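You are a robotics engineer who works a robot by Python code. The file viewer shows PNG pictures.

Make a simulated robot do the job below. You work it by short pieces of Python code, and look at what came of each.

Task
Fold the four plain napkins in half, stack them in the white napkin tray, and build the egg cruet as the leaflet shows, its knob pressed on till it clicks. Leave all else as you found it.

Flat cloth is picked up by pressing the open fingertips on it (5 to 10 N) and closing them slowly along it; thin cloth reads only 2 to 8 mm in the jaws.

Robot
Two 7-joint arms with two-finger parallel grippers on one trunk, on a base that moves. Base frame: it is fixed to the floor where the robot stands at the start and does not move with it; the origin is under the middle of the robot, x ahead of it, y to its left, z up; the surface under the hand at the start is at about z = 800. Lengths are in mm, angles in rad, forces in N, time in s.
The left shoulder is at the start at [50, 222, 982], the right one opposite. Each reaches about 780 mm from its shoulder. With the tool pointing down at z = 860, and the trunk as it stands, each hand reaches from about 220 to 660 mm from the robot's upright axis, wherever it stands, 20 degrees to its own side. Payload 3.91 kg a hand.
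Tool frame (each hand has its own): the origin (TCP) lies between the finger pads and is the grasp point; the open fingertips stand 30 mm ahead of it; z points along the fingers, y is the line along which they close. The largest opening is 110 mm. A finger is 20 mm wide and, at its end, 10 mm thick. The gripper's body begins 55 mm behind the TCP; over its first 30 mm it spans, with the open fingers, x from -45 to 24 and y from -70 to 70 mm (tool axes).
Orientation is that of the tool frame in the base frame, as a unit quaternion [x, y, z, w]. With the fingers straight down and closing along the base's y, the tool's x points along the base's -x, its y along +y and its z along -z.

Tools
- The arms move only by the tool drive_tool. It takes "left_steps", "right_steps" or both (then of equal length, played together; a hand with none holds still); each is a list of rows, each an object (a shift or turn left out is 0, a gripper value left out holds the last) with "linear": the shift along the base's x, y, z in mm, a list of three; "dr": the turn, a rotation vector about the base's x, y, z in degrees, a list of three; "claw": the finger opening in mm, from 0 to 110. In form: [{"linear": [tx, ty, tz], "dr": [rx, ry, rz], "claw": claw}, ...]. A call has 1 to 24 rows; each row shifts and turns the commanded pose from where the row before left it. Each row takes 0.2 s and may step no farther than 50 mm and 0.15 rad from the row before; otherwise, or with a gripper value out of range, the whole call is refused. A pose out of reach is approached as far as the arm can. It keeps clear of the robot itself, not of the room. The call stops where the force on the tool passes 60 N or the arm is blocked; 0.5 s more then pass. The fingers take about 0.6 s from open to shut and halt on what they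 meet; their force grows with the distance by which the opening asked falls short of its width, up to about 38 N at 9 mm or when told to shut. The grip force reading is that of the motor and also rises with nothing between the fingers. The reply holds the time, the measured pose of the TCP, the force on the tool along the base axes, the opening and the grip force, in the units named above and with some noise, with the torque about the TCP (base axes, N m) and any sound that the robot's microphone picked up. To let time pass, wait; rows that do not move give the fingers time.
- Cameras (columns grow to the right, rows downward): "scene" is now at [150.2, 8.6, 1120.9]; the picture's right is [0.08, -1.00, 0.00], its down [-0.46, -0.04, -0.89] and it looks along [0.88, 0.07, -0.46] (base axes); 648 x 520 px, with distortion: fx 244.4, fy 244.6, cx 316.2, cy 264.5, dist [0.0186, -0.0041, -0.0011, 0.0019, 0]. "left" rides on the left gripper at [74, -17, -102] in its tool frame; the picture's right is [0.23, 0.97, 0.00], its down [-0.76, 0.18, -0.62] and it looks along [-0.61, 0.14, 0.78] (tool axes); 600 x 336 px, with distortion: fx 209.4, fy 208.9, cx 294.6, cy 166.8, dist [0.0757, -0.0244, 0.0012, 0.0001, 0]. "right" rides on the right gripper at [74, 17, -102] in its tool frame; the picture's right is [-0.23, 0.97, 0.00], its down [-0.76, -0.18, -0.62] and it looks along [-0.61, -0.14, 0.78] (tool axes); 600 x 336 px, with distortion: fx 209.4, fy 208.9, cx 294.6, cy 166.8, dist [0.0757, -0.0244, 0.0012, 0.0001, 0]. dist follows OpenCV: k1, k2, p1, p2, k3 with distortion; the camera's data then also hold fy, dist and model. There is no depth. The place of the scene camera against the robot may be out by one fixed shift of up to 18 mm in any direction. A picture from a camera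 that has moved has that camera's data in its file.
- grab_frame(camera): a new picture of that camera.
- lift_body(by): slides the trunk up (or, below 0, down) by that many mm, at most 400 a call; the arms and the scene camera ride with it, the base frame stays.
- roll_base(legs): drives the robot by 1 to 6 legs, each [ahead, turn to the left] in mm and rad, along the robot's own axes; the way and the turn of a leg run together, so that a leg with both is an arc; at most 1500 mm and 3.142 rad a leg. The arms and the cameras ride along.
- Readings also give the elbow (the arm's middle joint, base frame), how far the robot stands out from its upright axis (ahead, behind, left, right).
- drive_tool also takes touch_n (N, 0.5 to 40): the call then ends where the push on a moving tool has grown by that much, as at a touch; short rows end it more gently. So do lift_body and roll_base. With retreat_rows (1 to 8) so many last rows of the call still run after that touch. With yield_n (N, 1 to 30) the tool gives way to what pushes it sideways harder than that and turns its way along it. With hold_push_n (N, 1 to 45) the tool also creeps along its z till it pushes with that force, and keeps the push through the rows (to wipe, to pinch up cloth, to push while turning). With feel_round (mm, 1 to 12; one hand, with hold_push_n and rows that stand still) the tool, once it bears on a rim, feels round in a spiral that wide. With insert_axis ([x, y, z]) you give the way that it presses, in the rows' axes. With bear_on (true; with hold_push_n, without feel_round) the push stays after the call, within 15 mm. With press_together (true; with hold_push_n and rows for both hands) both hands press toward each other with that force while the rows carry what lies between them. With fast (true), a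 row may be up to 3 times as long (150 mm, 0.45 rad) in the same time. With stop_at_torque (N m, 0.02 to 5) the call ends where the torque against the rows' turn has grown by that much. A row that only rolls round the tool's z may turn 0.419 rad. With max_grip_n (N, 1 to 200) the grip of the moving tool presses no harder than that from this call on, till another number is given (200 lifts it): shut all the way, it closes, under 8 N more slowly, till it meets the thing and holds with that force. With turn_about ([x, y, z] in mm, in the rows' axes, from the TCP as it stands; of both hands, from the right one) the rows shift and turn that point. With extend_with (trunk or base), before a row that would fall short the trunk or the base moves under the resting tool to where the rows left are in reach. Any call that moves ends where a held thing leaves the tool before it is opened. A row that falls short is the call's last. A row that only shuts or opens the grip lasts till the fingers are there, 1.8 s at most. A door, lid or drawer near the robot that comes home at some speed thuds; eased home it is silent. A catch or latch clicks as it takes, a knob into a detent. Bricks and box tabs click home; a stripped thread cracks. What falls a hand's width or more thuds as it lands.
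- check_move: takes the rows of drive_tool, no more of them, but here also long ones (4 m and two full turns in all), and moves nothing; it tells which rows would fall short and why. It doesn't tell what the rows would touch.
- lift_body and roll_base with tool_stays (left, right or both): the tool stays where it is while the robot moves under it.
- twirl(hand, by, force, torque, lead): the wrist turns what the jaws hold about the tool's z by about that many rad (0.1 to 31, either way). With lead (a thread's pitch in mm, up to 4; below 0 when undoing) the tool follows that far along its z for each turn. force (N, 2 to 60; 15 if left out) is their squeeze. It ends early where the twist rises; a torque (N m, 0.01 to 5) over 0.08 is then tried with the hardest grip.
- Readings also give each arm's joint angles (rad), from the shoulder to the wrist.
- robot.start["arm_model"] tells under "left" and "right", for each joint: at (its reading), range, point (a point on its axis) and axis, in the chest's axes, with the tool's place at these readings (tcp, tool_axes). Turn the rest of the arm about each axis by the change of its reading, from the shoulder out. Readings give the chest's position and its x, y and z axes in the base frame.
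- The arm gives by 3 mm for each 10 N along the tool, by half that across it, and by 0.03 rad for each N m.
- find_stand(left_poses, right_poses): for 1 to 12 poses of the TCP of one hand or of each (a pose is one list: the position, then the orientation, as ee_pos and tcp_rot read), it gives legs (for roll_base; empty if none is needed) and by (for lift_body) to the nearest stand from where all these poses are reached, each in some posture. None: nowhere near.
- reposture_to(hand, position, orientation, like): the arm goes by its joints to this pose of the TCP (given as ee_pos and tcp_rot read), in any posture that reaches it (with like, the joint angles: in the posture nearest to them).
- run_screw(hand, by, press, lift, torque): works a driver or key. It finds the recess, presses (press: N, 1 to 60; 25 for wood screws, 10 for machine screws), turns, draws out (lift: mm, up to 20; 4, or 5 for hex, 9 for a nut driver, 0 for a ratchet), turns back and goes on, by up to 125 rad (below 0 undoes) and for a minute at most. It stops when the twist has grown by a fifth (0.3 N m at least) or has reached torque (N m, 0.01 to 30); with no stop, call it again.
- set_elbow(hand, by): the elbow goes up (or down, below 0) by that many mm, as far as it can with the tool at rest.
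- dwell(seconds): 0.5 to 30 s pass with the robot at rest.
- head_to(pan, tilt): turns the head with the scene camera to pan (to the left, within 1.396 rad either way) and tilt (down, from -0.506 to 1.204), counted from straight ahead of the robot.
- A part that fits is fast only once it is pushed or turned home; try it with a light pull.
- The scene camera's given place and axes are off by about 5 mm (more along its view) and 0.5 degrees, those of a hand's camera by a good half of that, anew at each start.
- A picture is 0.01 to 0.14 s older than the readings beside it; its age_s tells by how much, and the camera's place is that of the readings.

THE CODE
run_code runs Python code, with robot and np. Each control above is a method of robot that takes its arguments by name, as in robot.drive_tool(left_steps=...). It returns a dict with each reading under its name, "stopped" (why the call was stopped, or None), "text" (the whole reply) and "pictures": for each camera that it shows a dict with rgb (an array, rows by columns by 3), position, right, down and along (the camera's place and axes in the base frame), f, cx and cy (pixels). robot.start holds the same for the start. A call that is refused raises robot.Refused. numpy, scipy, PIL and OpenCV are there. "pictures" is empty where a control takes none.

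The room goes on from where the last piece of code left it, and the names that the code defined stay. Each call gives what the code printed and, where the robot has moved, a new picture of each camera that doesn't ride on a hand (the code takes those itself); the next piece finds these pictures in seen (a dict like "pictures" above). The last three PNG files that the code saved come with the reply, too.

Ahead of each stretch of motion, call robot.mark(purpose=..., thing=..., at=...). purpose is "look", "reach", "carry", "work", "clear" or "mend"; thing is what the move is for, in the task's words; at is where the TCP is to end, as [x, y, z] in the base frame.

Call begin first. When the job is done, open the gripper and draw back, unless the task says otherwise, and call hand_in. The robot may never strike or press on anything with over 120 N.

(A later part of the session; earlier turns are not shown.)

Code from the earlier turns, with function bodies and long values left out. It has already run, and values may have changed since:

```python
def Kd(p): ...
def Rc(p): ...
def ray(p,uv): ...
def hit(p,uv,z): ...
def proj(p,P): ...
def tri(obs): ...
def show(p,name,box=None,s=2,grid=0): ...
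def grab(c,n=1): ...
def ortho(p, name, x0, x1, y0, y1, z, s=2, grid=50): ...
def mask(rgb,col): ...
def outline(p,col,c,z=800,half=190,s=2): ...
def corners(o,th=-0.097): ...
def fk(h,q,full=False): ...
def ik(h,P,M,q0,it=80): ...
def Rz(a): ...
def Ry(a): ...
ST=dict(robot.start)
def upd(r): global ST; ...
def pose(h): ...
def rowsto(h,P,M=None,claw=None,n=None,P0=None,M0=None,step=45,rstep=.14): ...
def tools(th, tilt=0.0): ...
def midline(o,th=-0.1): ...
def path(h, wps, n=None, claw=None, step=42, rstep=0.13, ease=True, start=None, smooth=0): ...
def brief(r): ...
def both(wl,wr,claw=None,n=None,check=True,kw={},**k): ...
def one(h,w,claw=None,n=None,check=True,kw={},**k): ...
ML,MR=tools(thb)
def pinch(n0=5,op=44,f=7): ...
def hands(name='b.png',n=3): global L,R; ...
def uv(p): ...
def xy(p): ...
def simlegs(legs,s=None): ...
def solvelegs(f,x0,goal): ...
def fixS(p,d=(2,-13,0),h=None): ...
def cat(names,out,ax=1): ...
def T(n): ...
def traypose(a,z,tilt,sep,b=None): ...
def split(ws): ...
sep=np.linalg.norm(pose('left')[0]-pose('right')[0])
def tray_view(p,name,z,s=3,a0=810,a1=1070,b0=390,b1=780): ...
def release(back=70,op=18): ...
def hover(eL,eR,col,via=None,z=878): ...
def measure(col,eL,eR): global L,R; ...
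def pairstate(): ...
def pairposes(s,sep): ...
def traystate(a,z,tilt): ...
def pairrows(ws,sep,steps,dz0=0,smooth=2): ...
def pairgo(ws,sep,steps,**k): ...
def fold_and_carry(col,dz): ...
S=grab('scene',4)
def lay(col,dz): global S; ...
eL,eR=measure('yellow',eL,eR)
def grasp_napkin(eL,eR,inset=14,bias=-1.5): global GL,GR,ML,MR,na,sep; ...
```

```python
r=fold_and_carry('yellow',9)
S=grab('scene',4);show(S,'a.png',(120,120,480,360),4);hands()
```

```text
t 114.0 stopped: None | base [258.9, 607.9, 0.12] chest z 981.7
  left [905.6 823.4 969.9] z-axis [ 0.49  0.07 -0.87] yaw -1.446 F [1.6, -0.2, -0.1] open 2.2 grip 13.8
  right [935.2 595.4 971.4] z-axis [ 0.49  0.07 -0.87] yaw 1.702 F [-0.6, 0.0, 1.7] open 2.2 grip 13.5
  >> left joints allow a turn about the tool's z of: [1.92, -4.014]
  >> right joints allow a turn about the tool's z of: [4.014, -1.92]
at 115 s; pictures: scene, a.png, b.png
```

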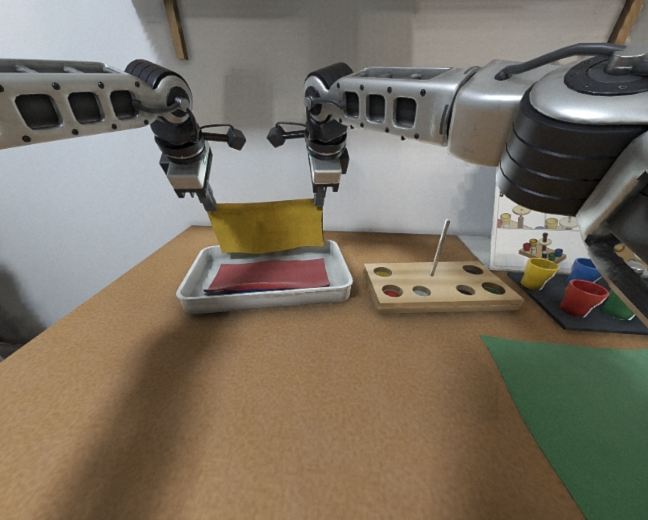

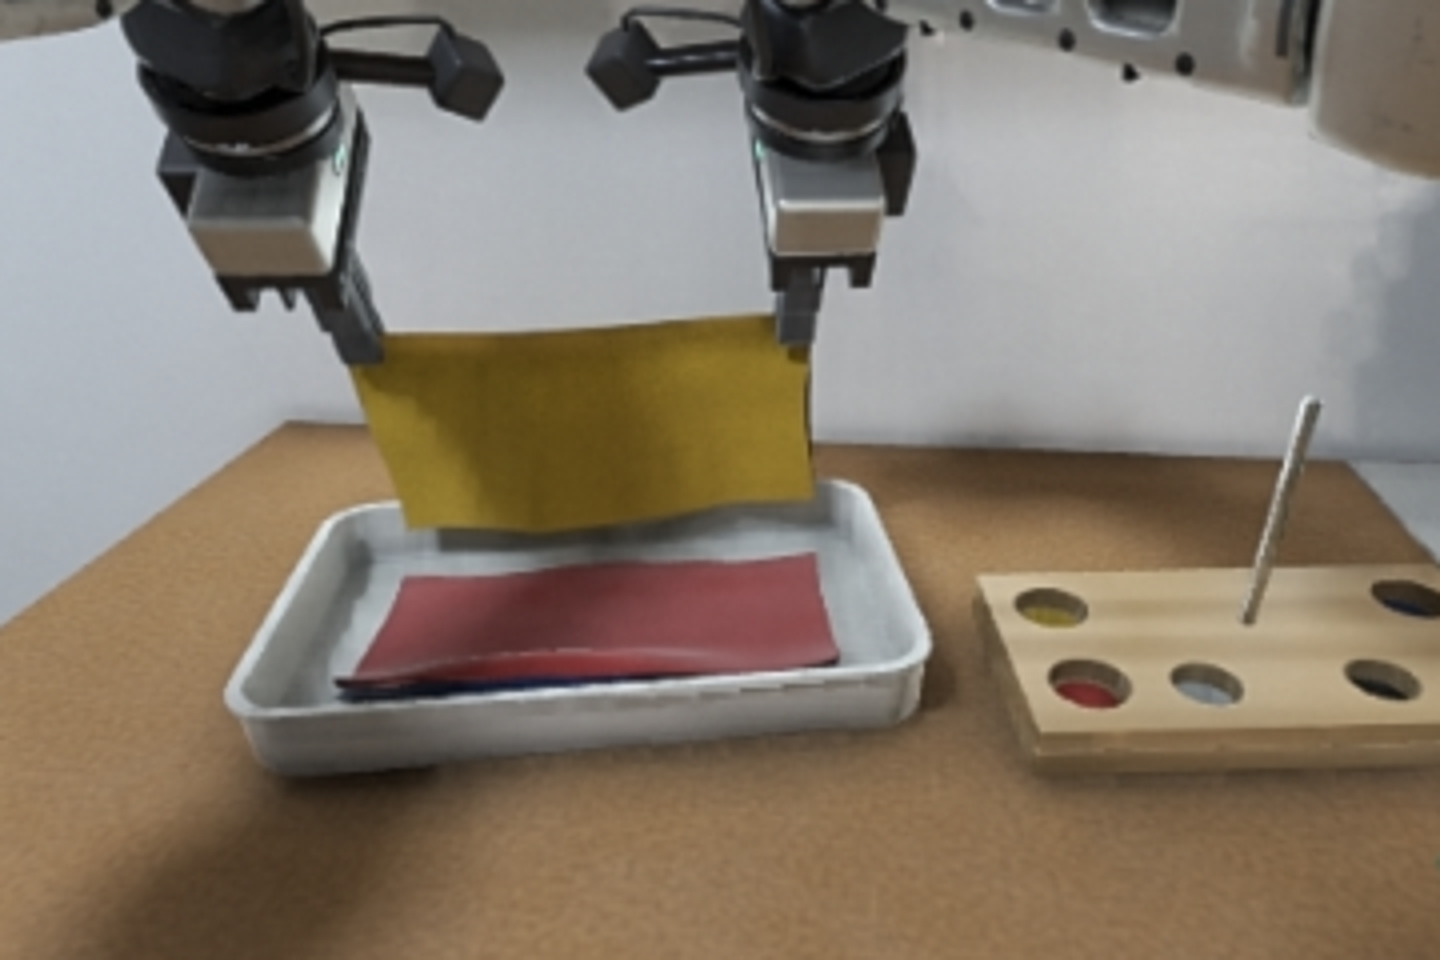

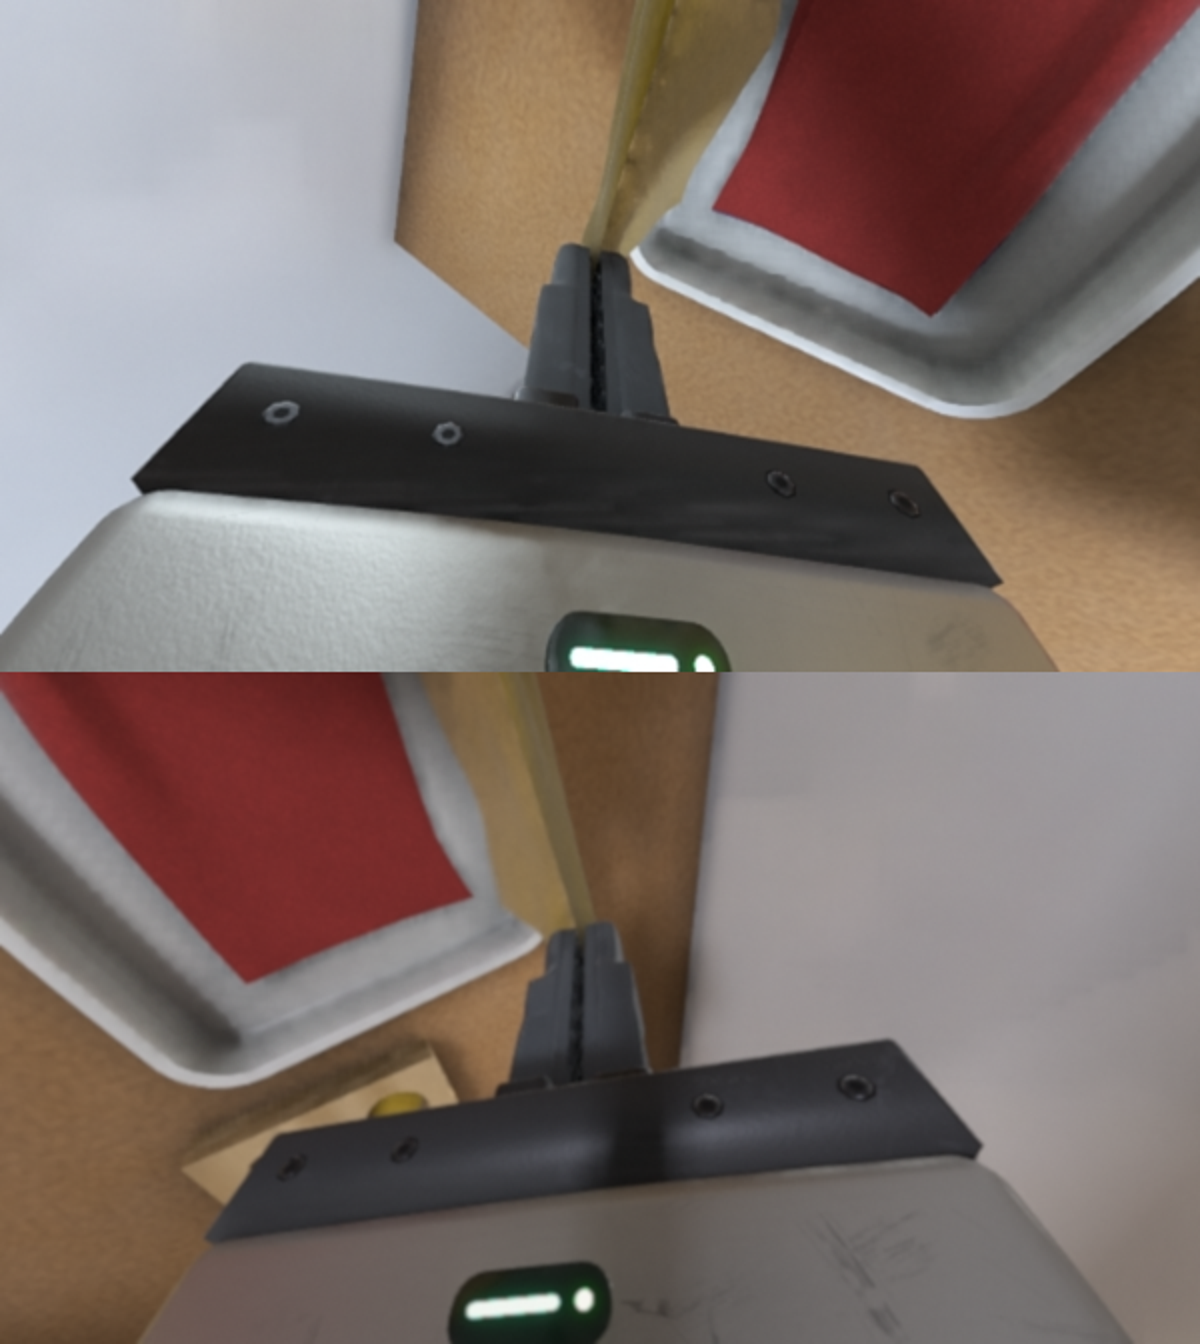

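```python
def lay(col,dz,dzf=None,af=900):
    dzf=dz if dzf is None else dzf
    ws=[traypose(1005,913+dz,30,sep),traypose(af,818+dzf,30,sep)]
    both(*split(ws),step=14,smooth=1)
    robot.mark(purpose="clear",thing=col+" napkin",at=(pose('left')[0]-70*pose('left')[1][:,2]).tolist())
    release()
    global S
    S=grab('scene',4);show(S,'a.png',(120,170,400,350),5);hands()
    tray_view(L,T('1'),806+dz,b0=600);tray_view(R,T('2'),806+dz,b1=600);cat([T('1'),T('2')],'c.png')
lay('yellow',7,11,899)
```

```text
t 118.7 stopped: None | base [258.9, 607.9, 0.12] chest z 982.0
  left [787.7 808.3 854.9] z-axis [ 0.49  0.07 -0.87] yaw -1.438 F [0.6, 1.7, -0.3] open 2.2 grip 13.4
  right [817.6 580.  855.5] z-axis [ 0.5   0.06 -0.87] yaw 1.693 F [-0.4, -0.7, 2.0] open 2.2 grip 13.5
  >> left joints allow a turn about the tool's z of: [2.618, -3.316]
  >> right joints allow a turn about the tool's z of: [3.316, -2.618]
t 120.7 stopped: None | base [258.9, 607.9, 0.12] chest z 982.0
  left [752.8 804.3 915. ] z-axis [ 0.49  0.06 -0.87] yaw -1.438 F [0.7, 1.0, -0.2] open 18.2 grip 0.0
  right [783.2 575.  915.9] z-axis [ 0.5   0.06 -0.87] yaw 1.693 F [-0.7, -2.0, 0.1] open 18.2 grip 0.1
  >> left joints allow a turn about the tool's z of: [2.618, -3.316]
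  >> right joints allow a turn about the tool's z of: [3.316, -2.618]
at 121 s; pictures: scene, a.png, b.png, c.png
```

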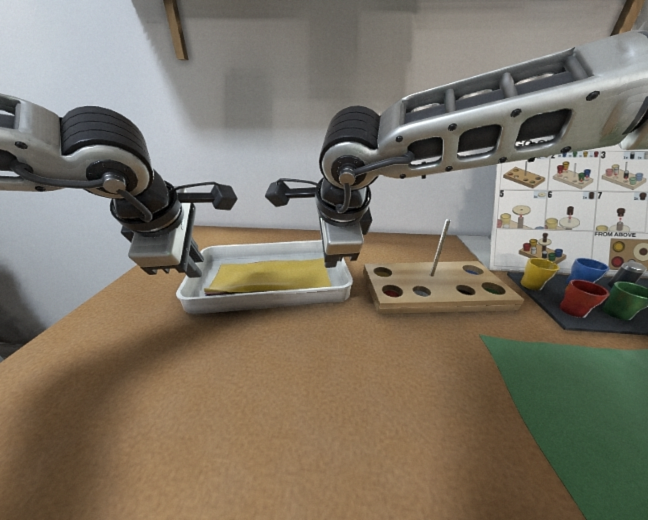

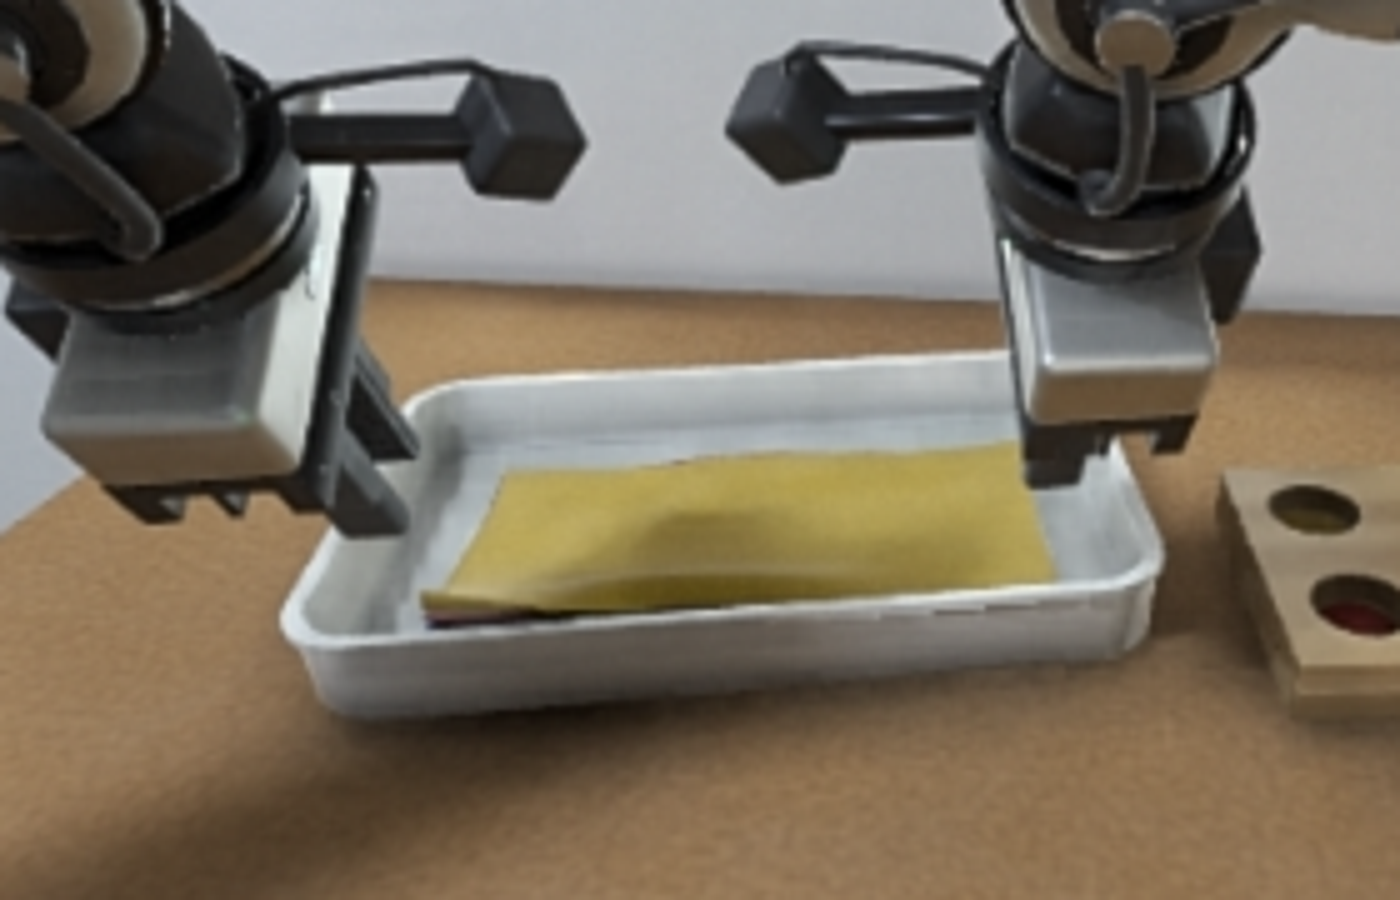

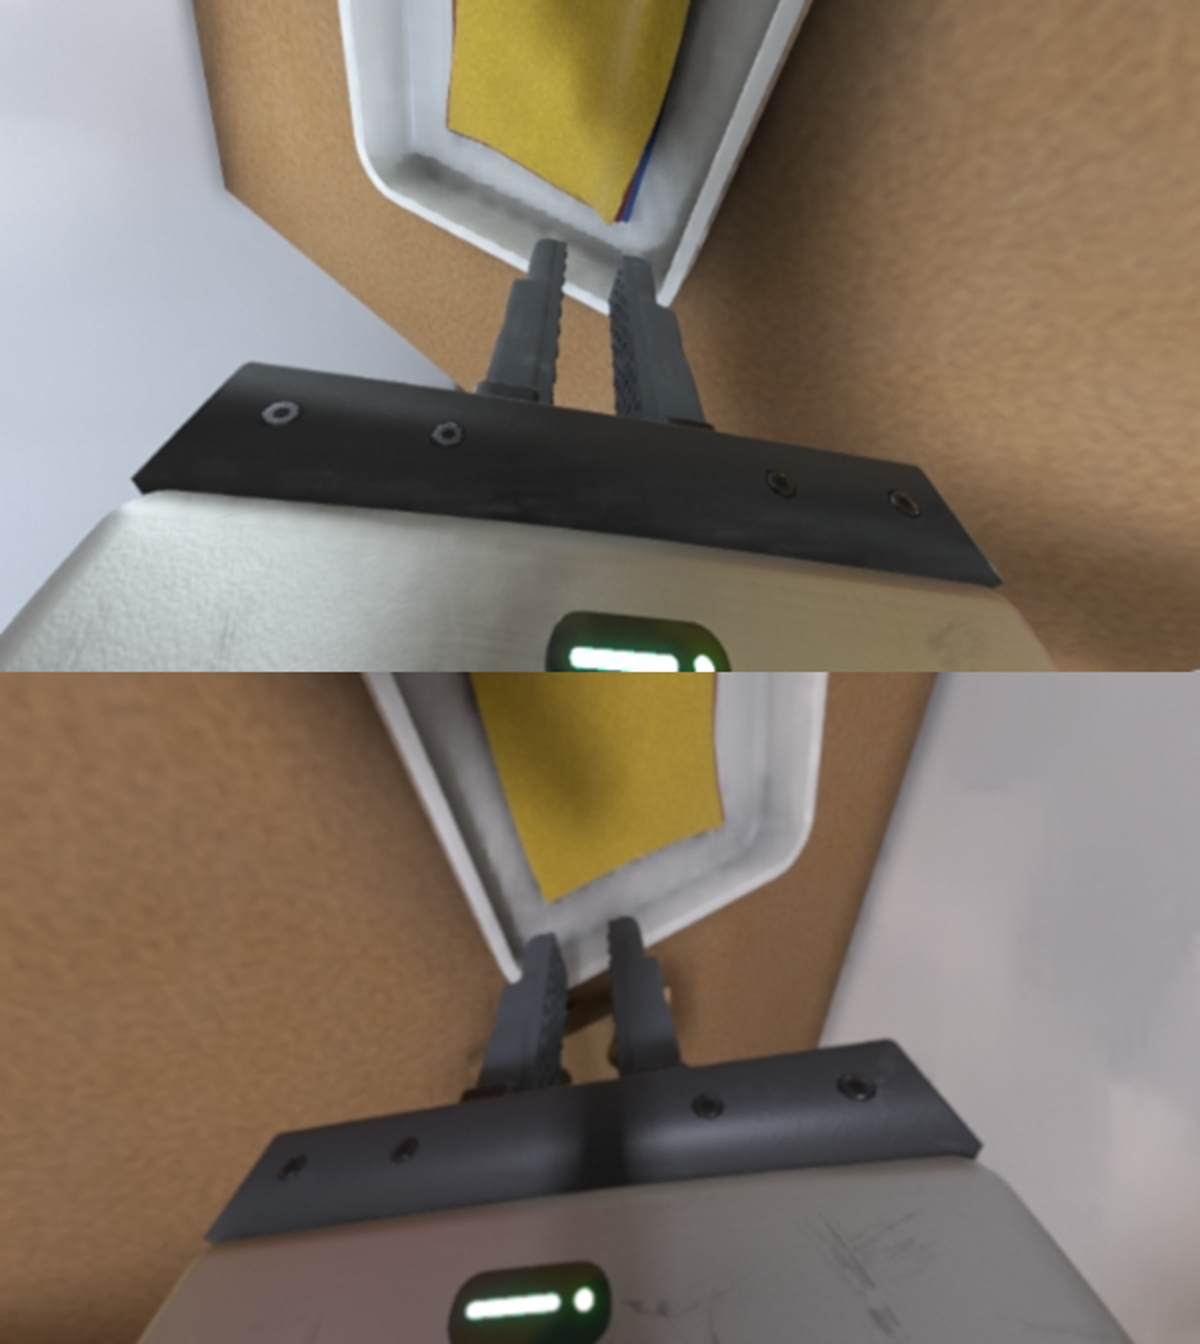

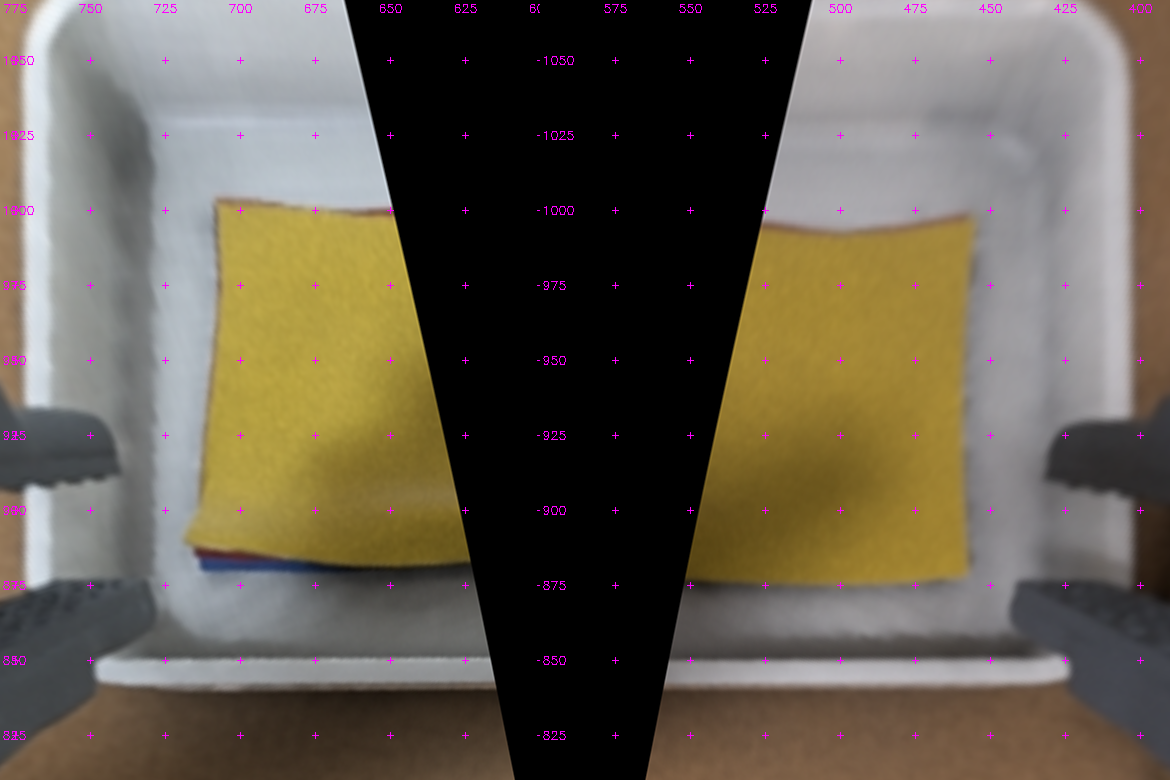

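```python
eL,eR=(574,347),(548,99)
robot.mark(purpose="reach",thing="green napkin",at=[572,333,831])
r=brief(robot.roll_base(legs=[[0,-0.42]]))
S6=grab('scene',6);L6=grab('left',3);R6=grab('right',3)
hover(eL,eR,'green')
eL,eR=measure('green',eL,eR);print(np.linalg.norm(eL-eR));print(ST['left_joint angles'],ST['right_joint angles'])
show(S6,'a.png',s=2)
```

```text
t 122.4 stopped: None | base [262.5, 606.5, -0.3] chest z 982.0
  left [790.6 586.1 915.1] z-axis [ 0.48 -0.15 -0.87] yaw -1.865 F [0.5, -0.5, 2.2] open 18.2 grip 0.0
  right [724.6 365.2 916.3] z-axis [ 0.48 -0.14 -0.87] yaw 1.273 F [-0.6, -0.3, 0.8] open 18.2 grip 0.0
t 125.1 stopped: None | base [262.5, 606.5, -0.3] chest z 982.8
  left [572.1 336.7 878.8] z-axis [-0. -0. -1.] yaw -1.674 F [2.1, 1.0, -0.8] open 44.2 grip 0.2
  right [547.8 108.8 877.9] z-axis [ 0.    0.01 -1.  ] yaw 1.46 F [0.4, 0.2, 0.1] open 44.2 grip 0.1
  >> left joints allow a turn about the tool's z of: [2.967, -1.571]
  >> right joints allow a turn about the tool's z of: [4.363, -1.571]
near [451. 361.] far [701. 332.] len 251.7 edge mid [576.75 353.64]
code2:54: RuntimeWarning: overflow encountered in cast
  im=cv2.remap(np.asarray(p['rgb']),u.reshape(X.shape).astype('f4'),v.reshape(X.shape).astype('f4'),cv2.INTER_CUBIC)
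near [427.   110.33] far [669.67  83.33] len 244.2 edge mid [548.52  98.64]
256.55085265197505
[1.997, -0.309, -1.782, 1.141, -1.052, 1.449, 0.003] [2.26, 1.201, -2.157, 1.696, -1.326, 1.606, -1.335]
at 125 s; pictures: scene, c.png, a.png
```

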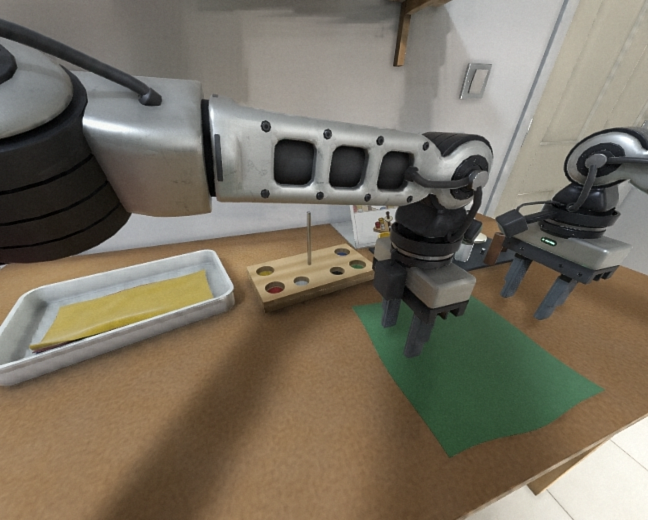

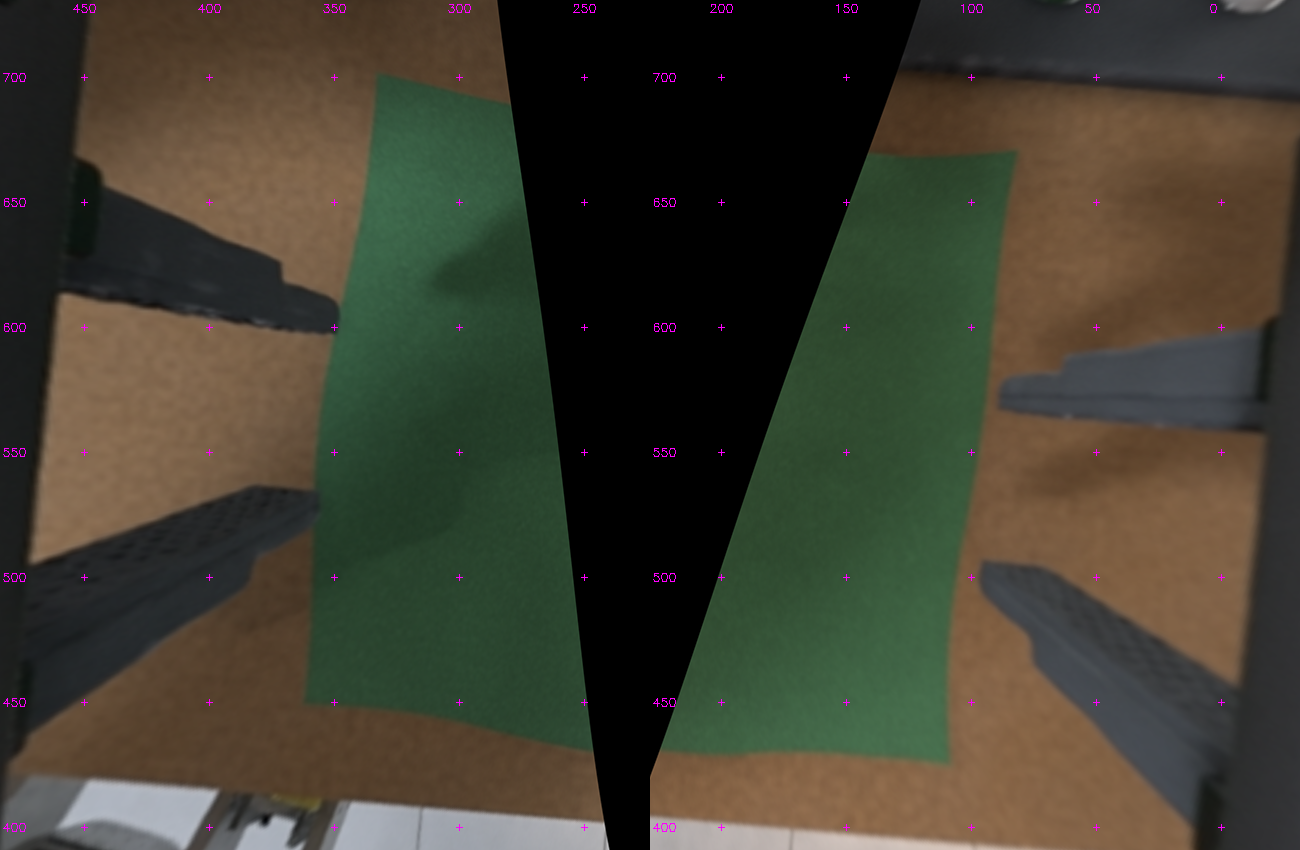

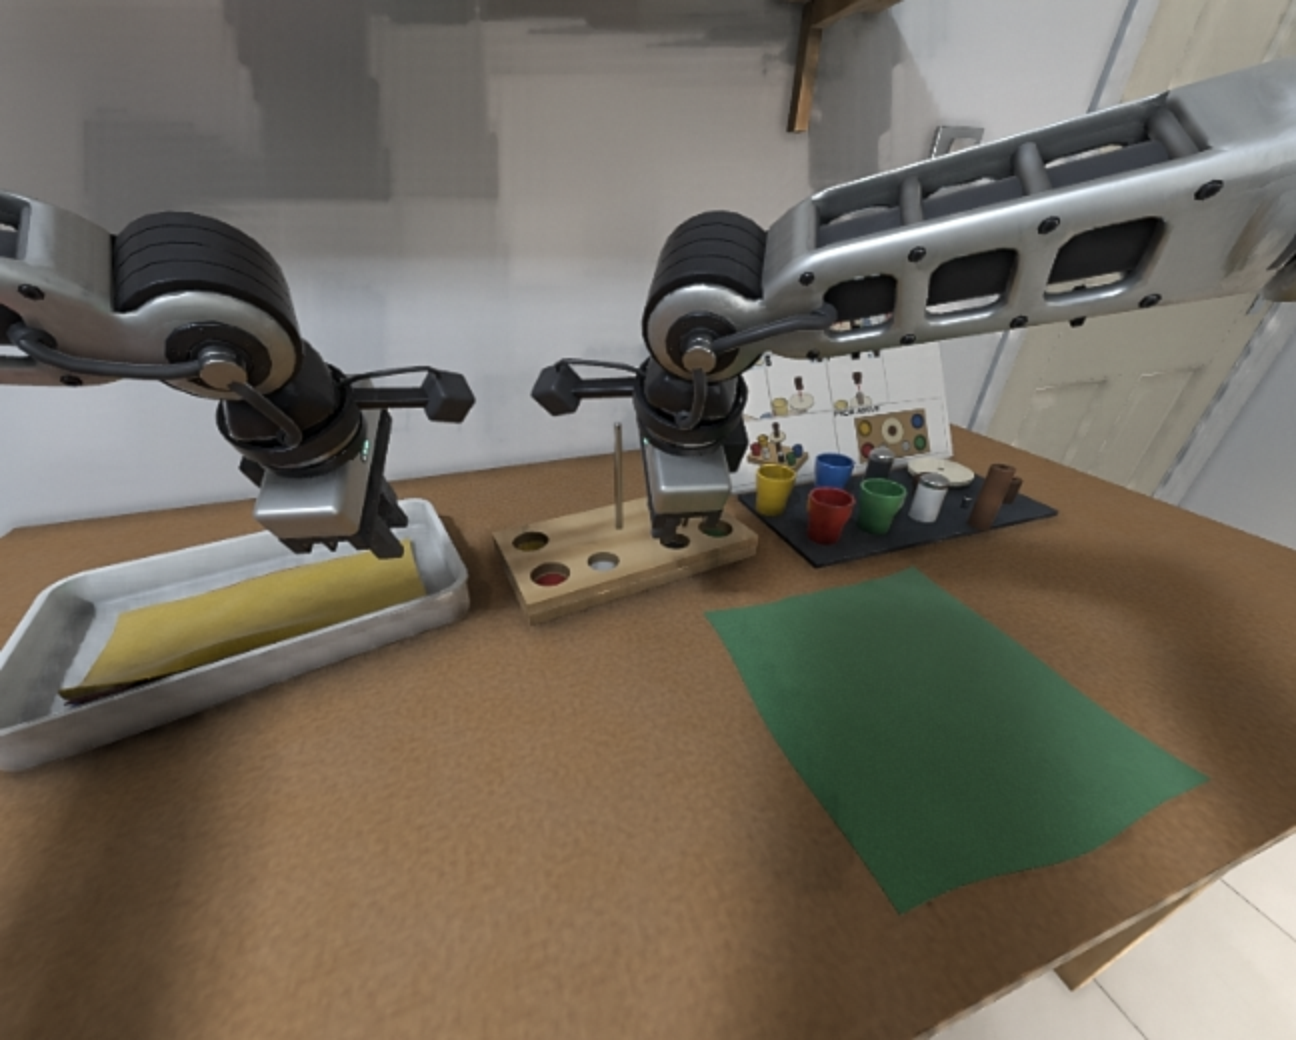

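```python
r=grasp_napkin(eL,eR)
hands()
```

```text
t 126.4 stopped: None | base [262.5, 606.5, -0.3] chest z 982.1
  left [574.3 339.6 833. ] z-axis [ 0.    0.01 -1.  ] yaw -1.684 F [0.0, 0.6, 0.6] open 44.2 grip 0.0
  right [548.6 112.8 834.2] z-axis [-0.  0. -1.] yaw 1.46 F [-0.4, -0.1, 3.0] open 44.2 grip 0.1
  >> left joints allow a turn about the tool's z of: [2.967, -1.745]
  >> right joints allow a turn about the tool's z of: [4.363, -1.571]
t 134.2 stopped: None | base [262.5, 606.5, -0.3] chest z 982.0
  left [574.1 339.9 831.7] z-axis [ 0.  0. -1.] yaw -1.681 F [-0.5, 0.1, 5.7] open 2.1 grip 21.3
  right [549.  113.4 830.9] z-axis [-0.   -0.01 -1.  ] yaw 1.468 F [-2.0, -0.8, 8.0] open 2.2 grip 17.8
  >> left joints allow a turn about the tool's z of: [2.967, -1.92]
  >> right joints allow a turn about the tool's z of: [4.363, -1.571]
at 134 s; pictures: scene, b.png
```

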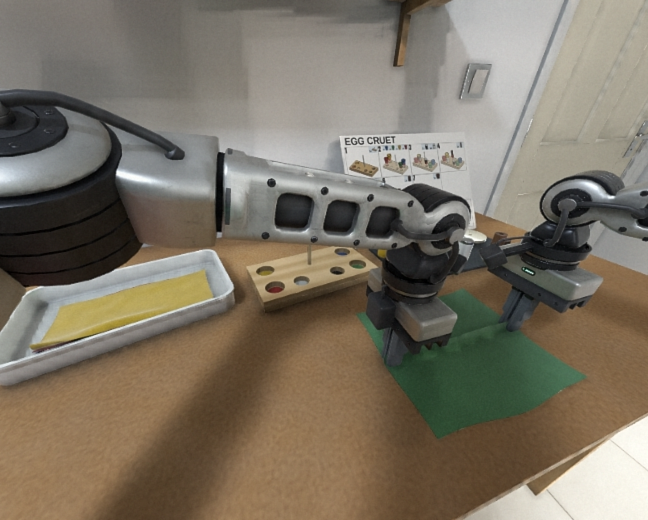

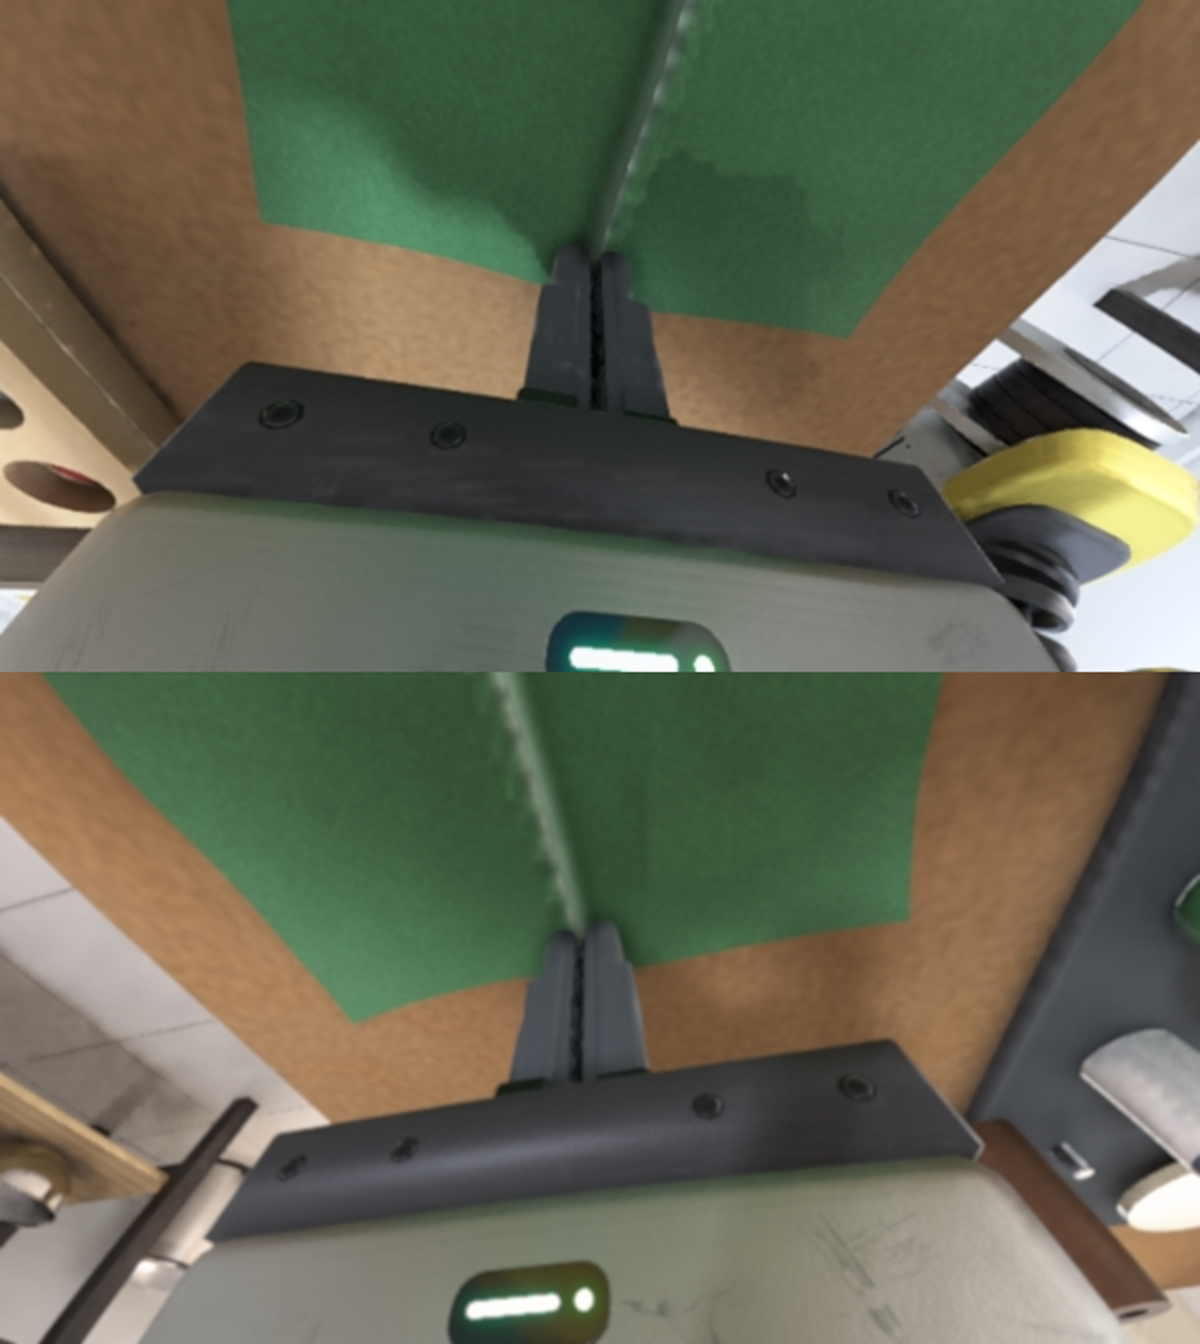

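```python
s=pairstate();up=s.copy();up[2]=935;up[4]=0
robot.mark(purpose="carry",thing="green napkin, folding it, to the napkin tray",at=traypose(899,833,30,sep)[0][0].tolist())
pairgo([up,np.array([640,400,975,-0.27,5])],sep,[22,32],dz0=3.3)
S7=grab('scene',6);L7=grab('left',3);R7=grab('right',3)
r=brief(robot.roll_base(legs=[[0,0.42]]))
pairgo([traystate(850,975,14),traystate(930,970,21),traystate(1018,945,30)],sep,[30,28,24])
S=grab('scene',4);show(S,'a.png',(120,120,480,360),4);hands();show(S7,'c.png',(320,120,600,300),5)
```

```text
t 137.5 stopped: None | base [262.5, 606.5, -0.3] chest z 982.0
  left [ 667.7  511.5 1005.3] z-axis [ 0.08 -0.03 -1.  ] yaw -1.845 F [0.7, 0.5, 0.8] open 2.1 grip 21.6
  right [ 607.3  290.4 1005.6] z-axis [ 0.08 -0.02 -1.  ] yaw 1.295 F [-0.6, 0.3, 0.8] open 2.2 grip 17.0
  >> left joints allow a turn about the tool's z of: [2.793, -3.84]
  >> right joints allow a turn about the tool's z of: [4.014, -2.443]
t 140.0 stopped: None | base [259.9, 607.4, 0.117] chest z 982.0
  left [ 671.5  686.2 1005.1] z-axis [ 0.08  0.01 -1.  ] yaw -1.422 F [0.6, 0.2, 0.0] open 2.1 grip 21.4
  right [ 707.4  460.3 1005.3] z-axis [ 0.09  0.01 -1.  ] yaw 1.728 F [0.6, 0.5, 1.0] open 2.1 grip 17.2
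t 143.2 stopped: None | base [259.9, 607.4, 0.119] chest z 981.8
  left [905.8 823.3 970.8] z-axis [ 0.5   0.06 -0.87] yaw -1.441 F [0.8, 1.1, 0.9] open 2.1 grip 20.9
  right [934.2 596.5 970.9] z-axis [ 0.49  0.07 -0.87] yaw 1.7 F [-1.9, 0.8, 1.5] open 2.1 grip 17.3
  >> left joints allow a turn about the tool's z of: [1.92, -4.014]
  >> right joints allow a turn about the tool's z of: [4.014, -1.92]
at 144 s; pictures: scene, a.png, b.png, c.png
```

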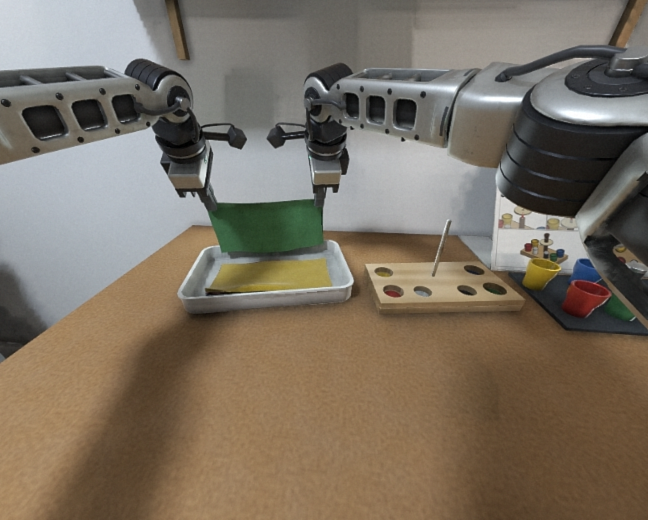

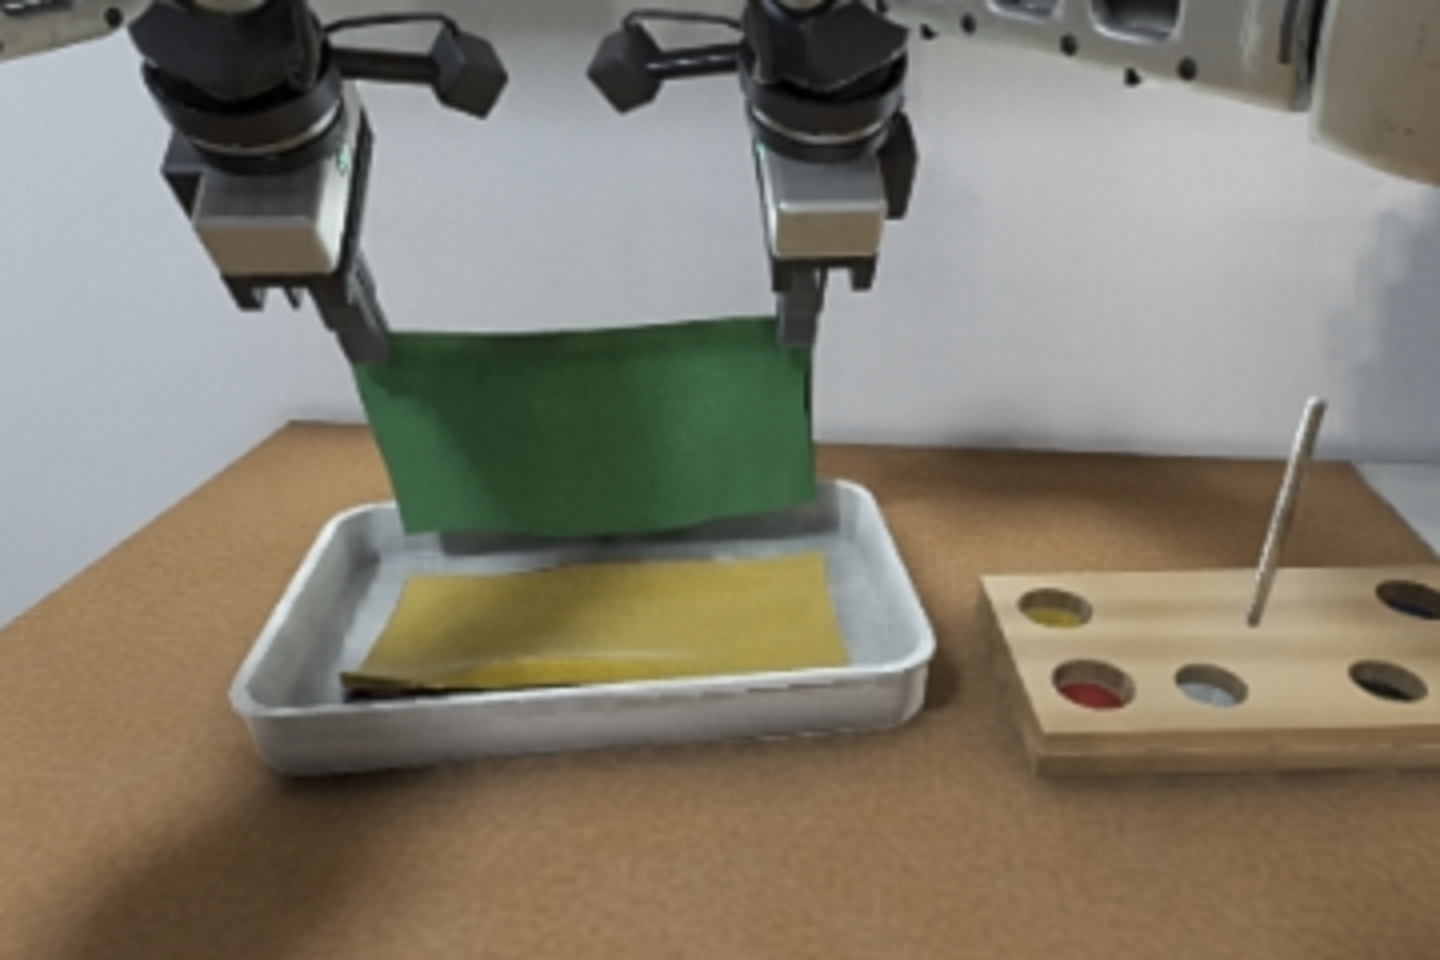

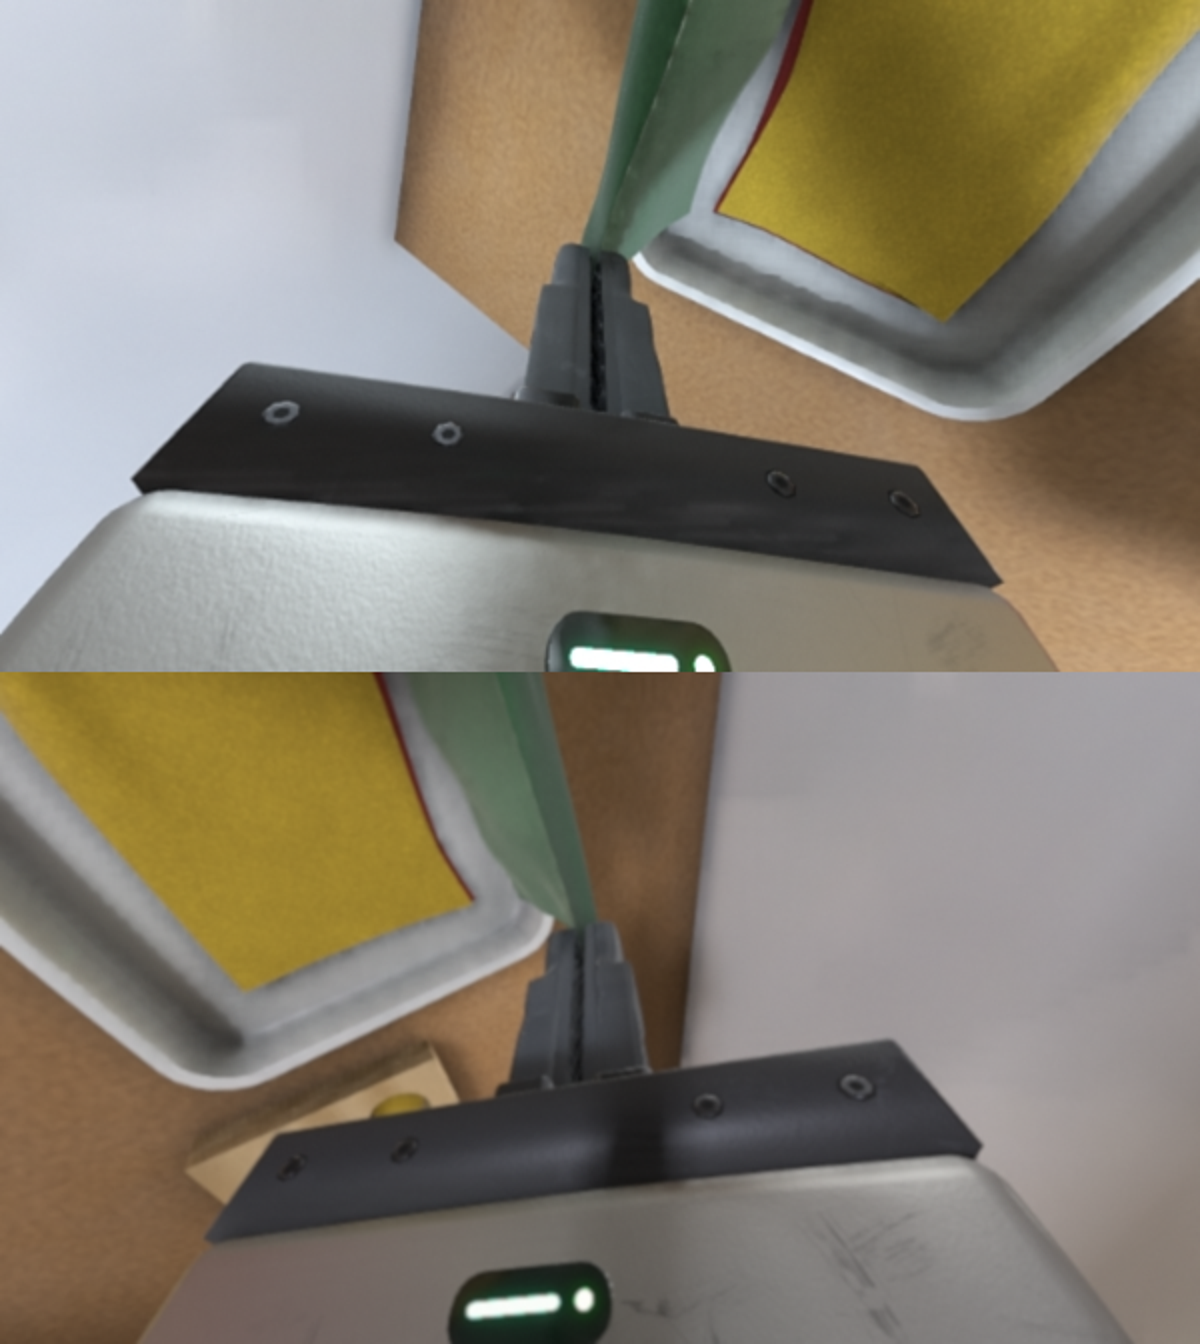

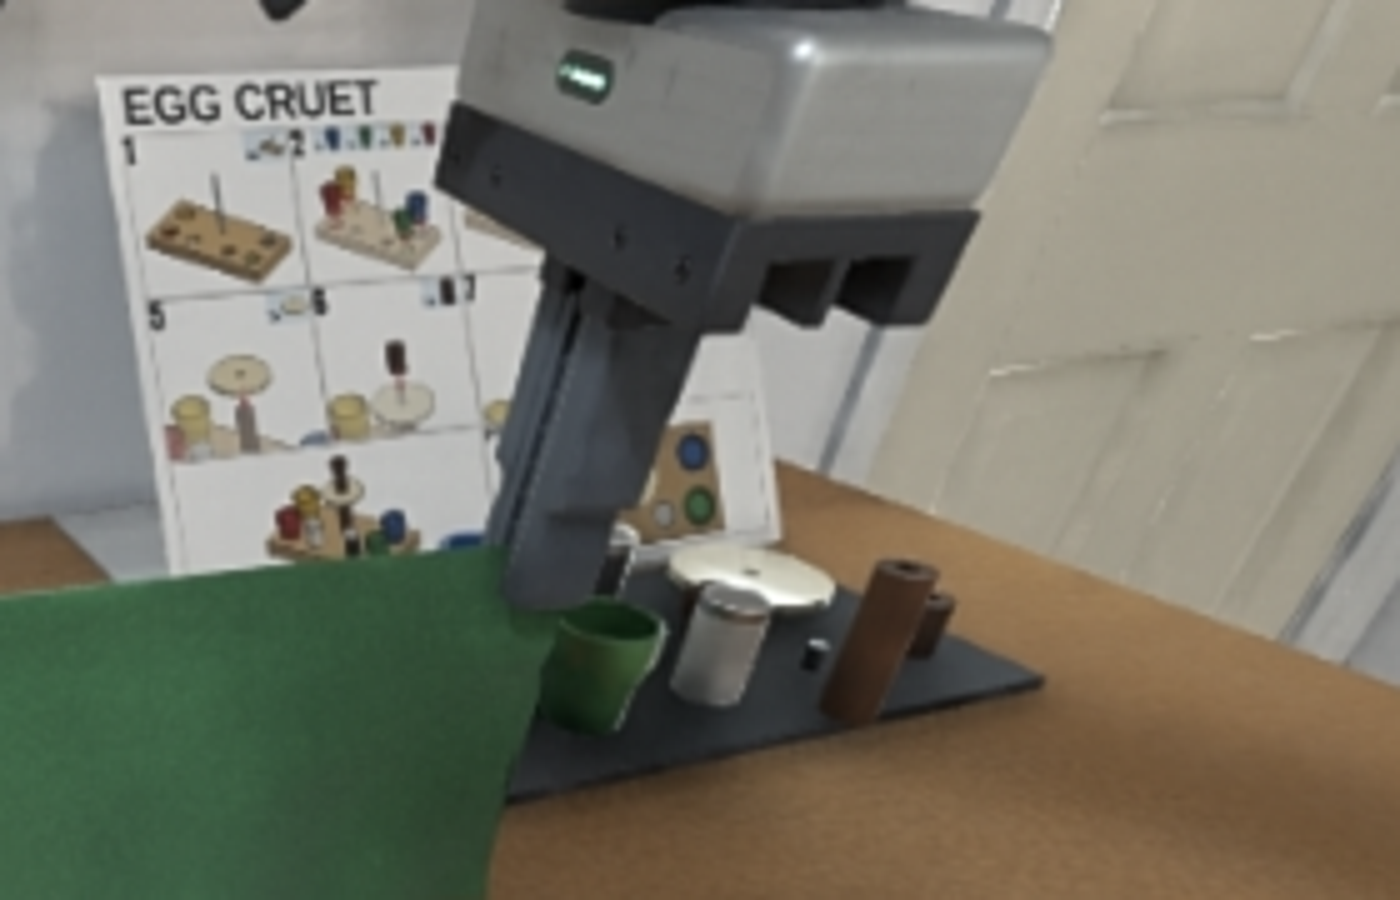

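```python
lay('green',9,15,899)
```

```text
t 148.3 stopped: None | base [259.9, 607.4, 0.119] chest z 981.8
  left [788.1 807.1 859.4] z-axis [ 0.5   0.07 -0.86] yaw -1.44 F [0.2, 1.4, -1.7] open 2.1 grip 21.6
  right [818.3 580.7 858.9] z-axis [ 0.49  0.06 -0.87] yaw 1.699 F [1.2, -0.9, 1.8] open 2.1 grip 17.5
  >> left joints allow a turn about the tool's z of: [2.618, -3.491]
  >> right joints allow a turn about the tool's z of: [3.316, -2.618]
t 150.2 stopped: None | base [259.9, 607.4, 0.119] chest z 981.7
  left [753.8 803.2 920.3] z-axis [ 0.5   0.06 -0.86] yaw -1.449 F [0.3, 2.3, 0.3] open 18.1 grip 0.1
  right [782.8 576.2 919.8] z-axis [ 0.49  0.06 -0.87] yaw 1.699 F [-0.1, -0.9, 0.9] open 18.1 grip 0.0
  >> left joints allow a turn about the tool's z of: [2.618, -3.316]
  >> right joints allow a turn about the tool's z of: [3.316, -2.618]
at 150 s; pictures: scene, a.png, b.png, c.png
```

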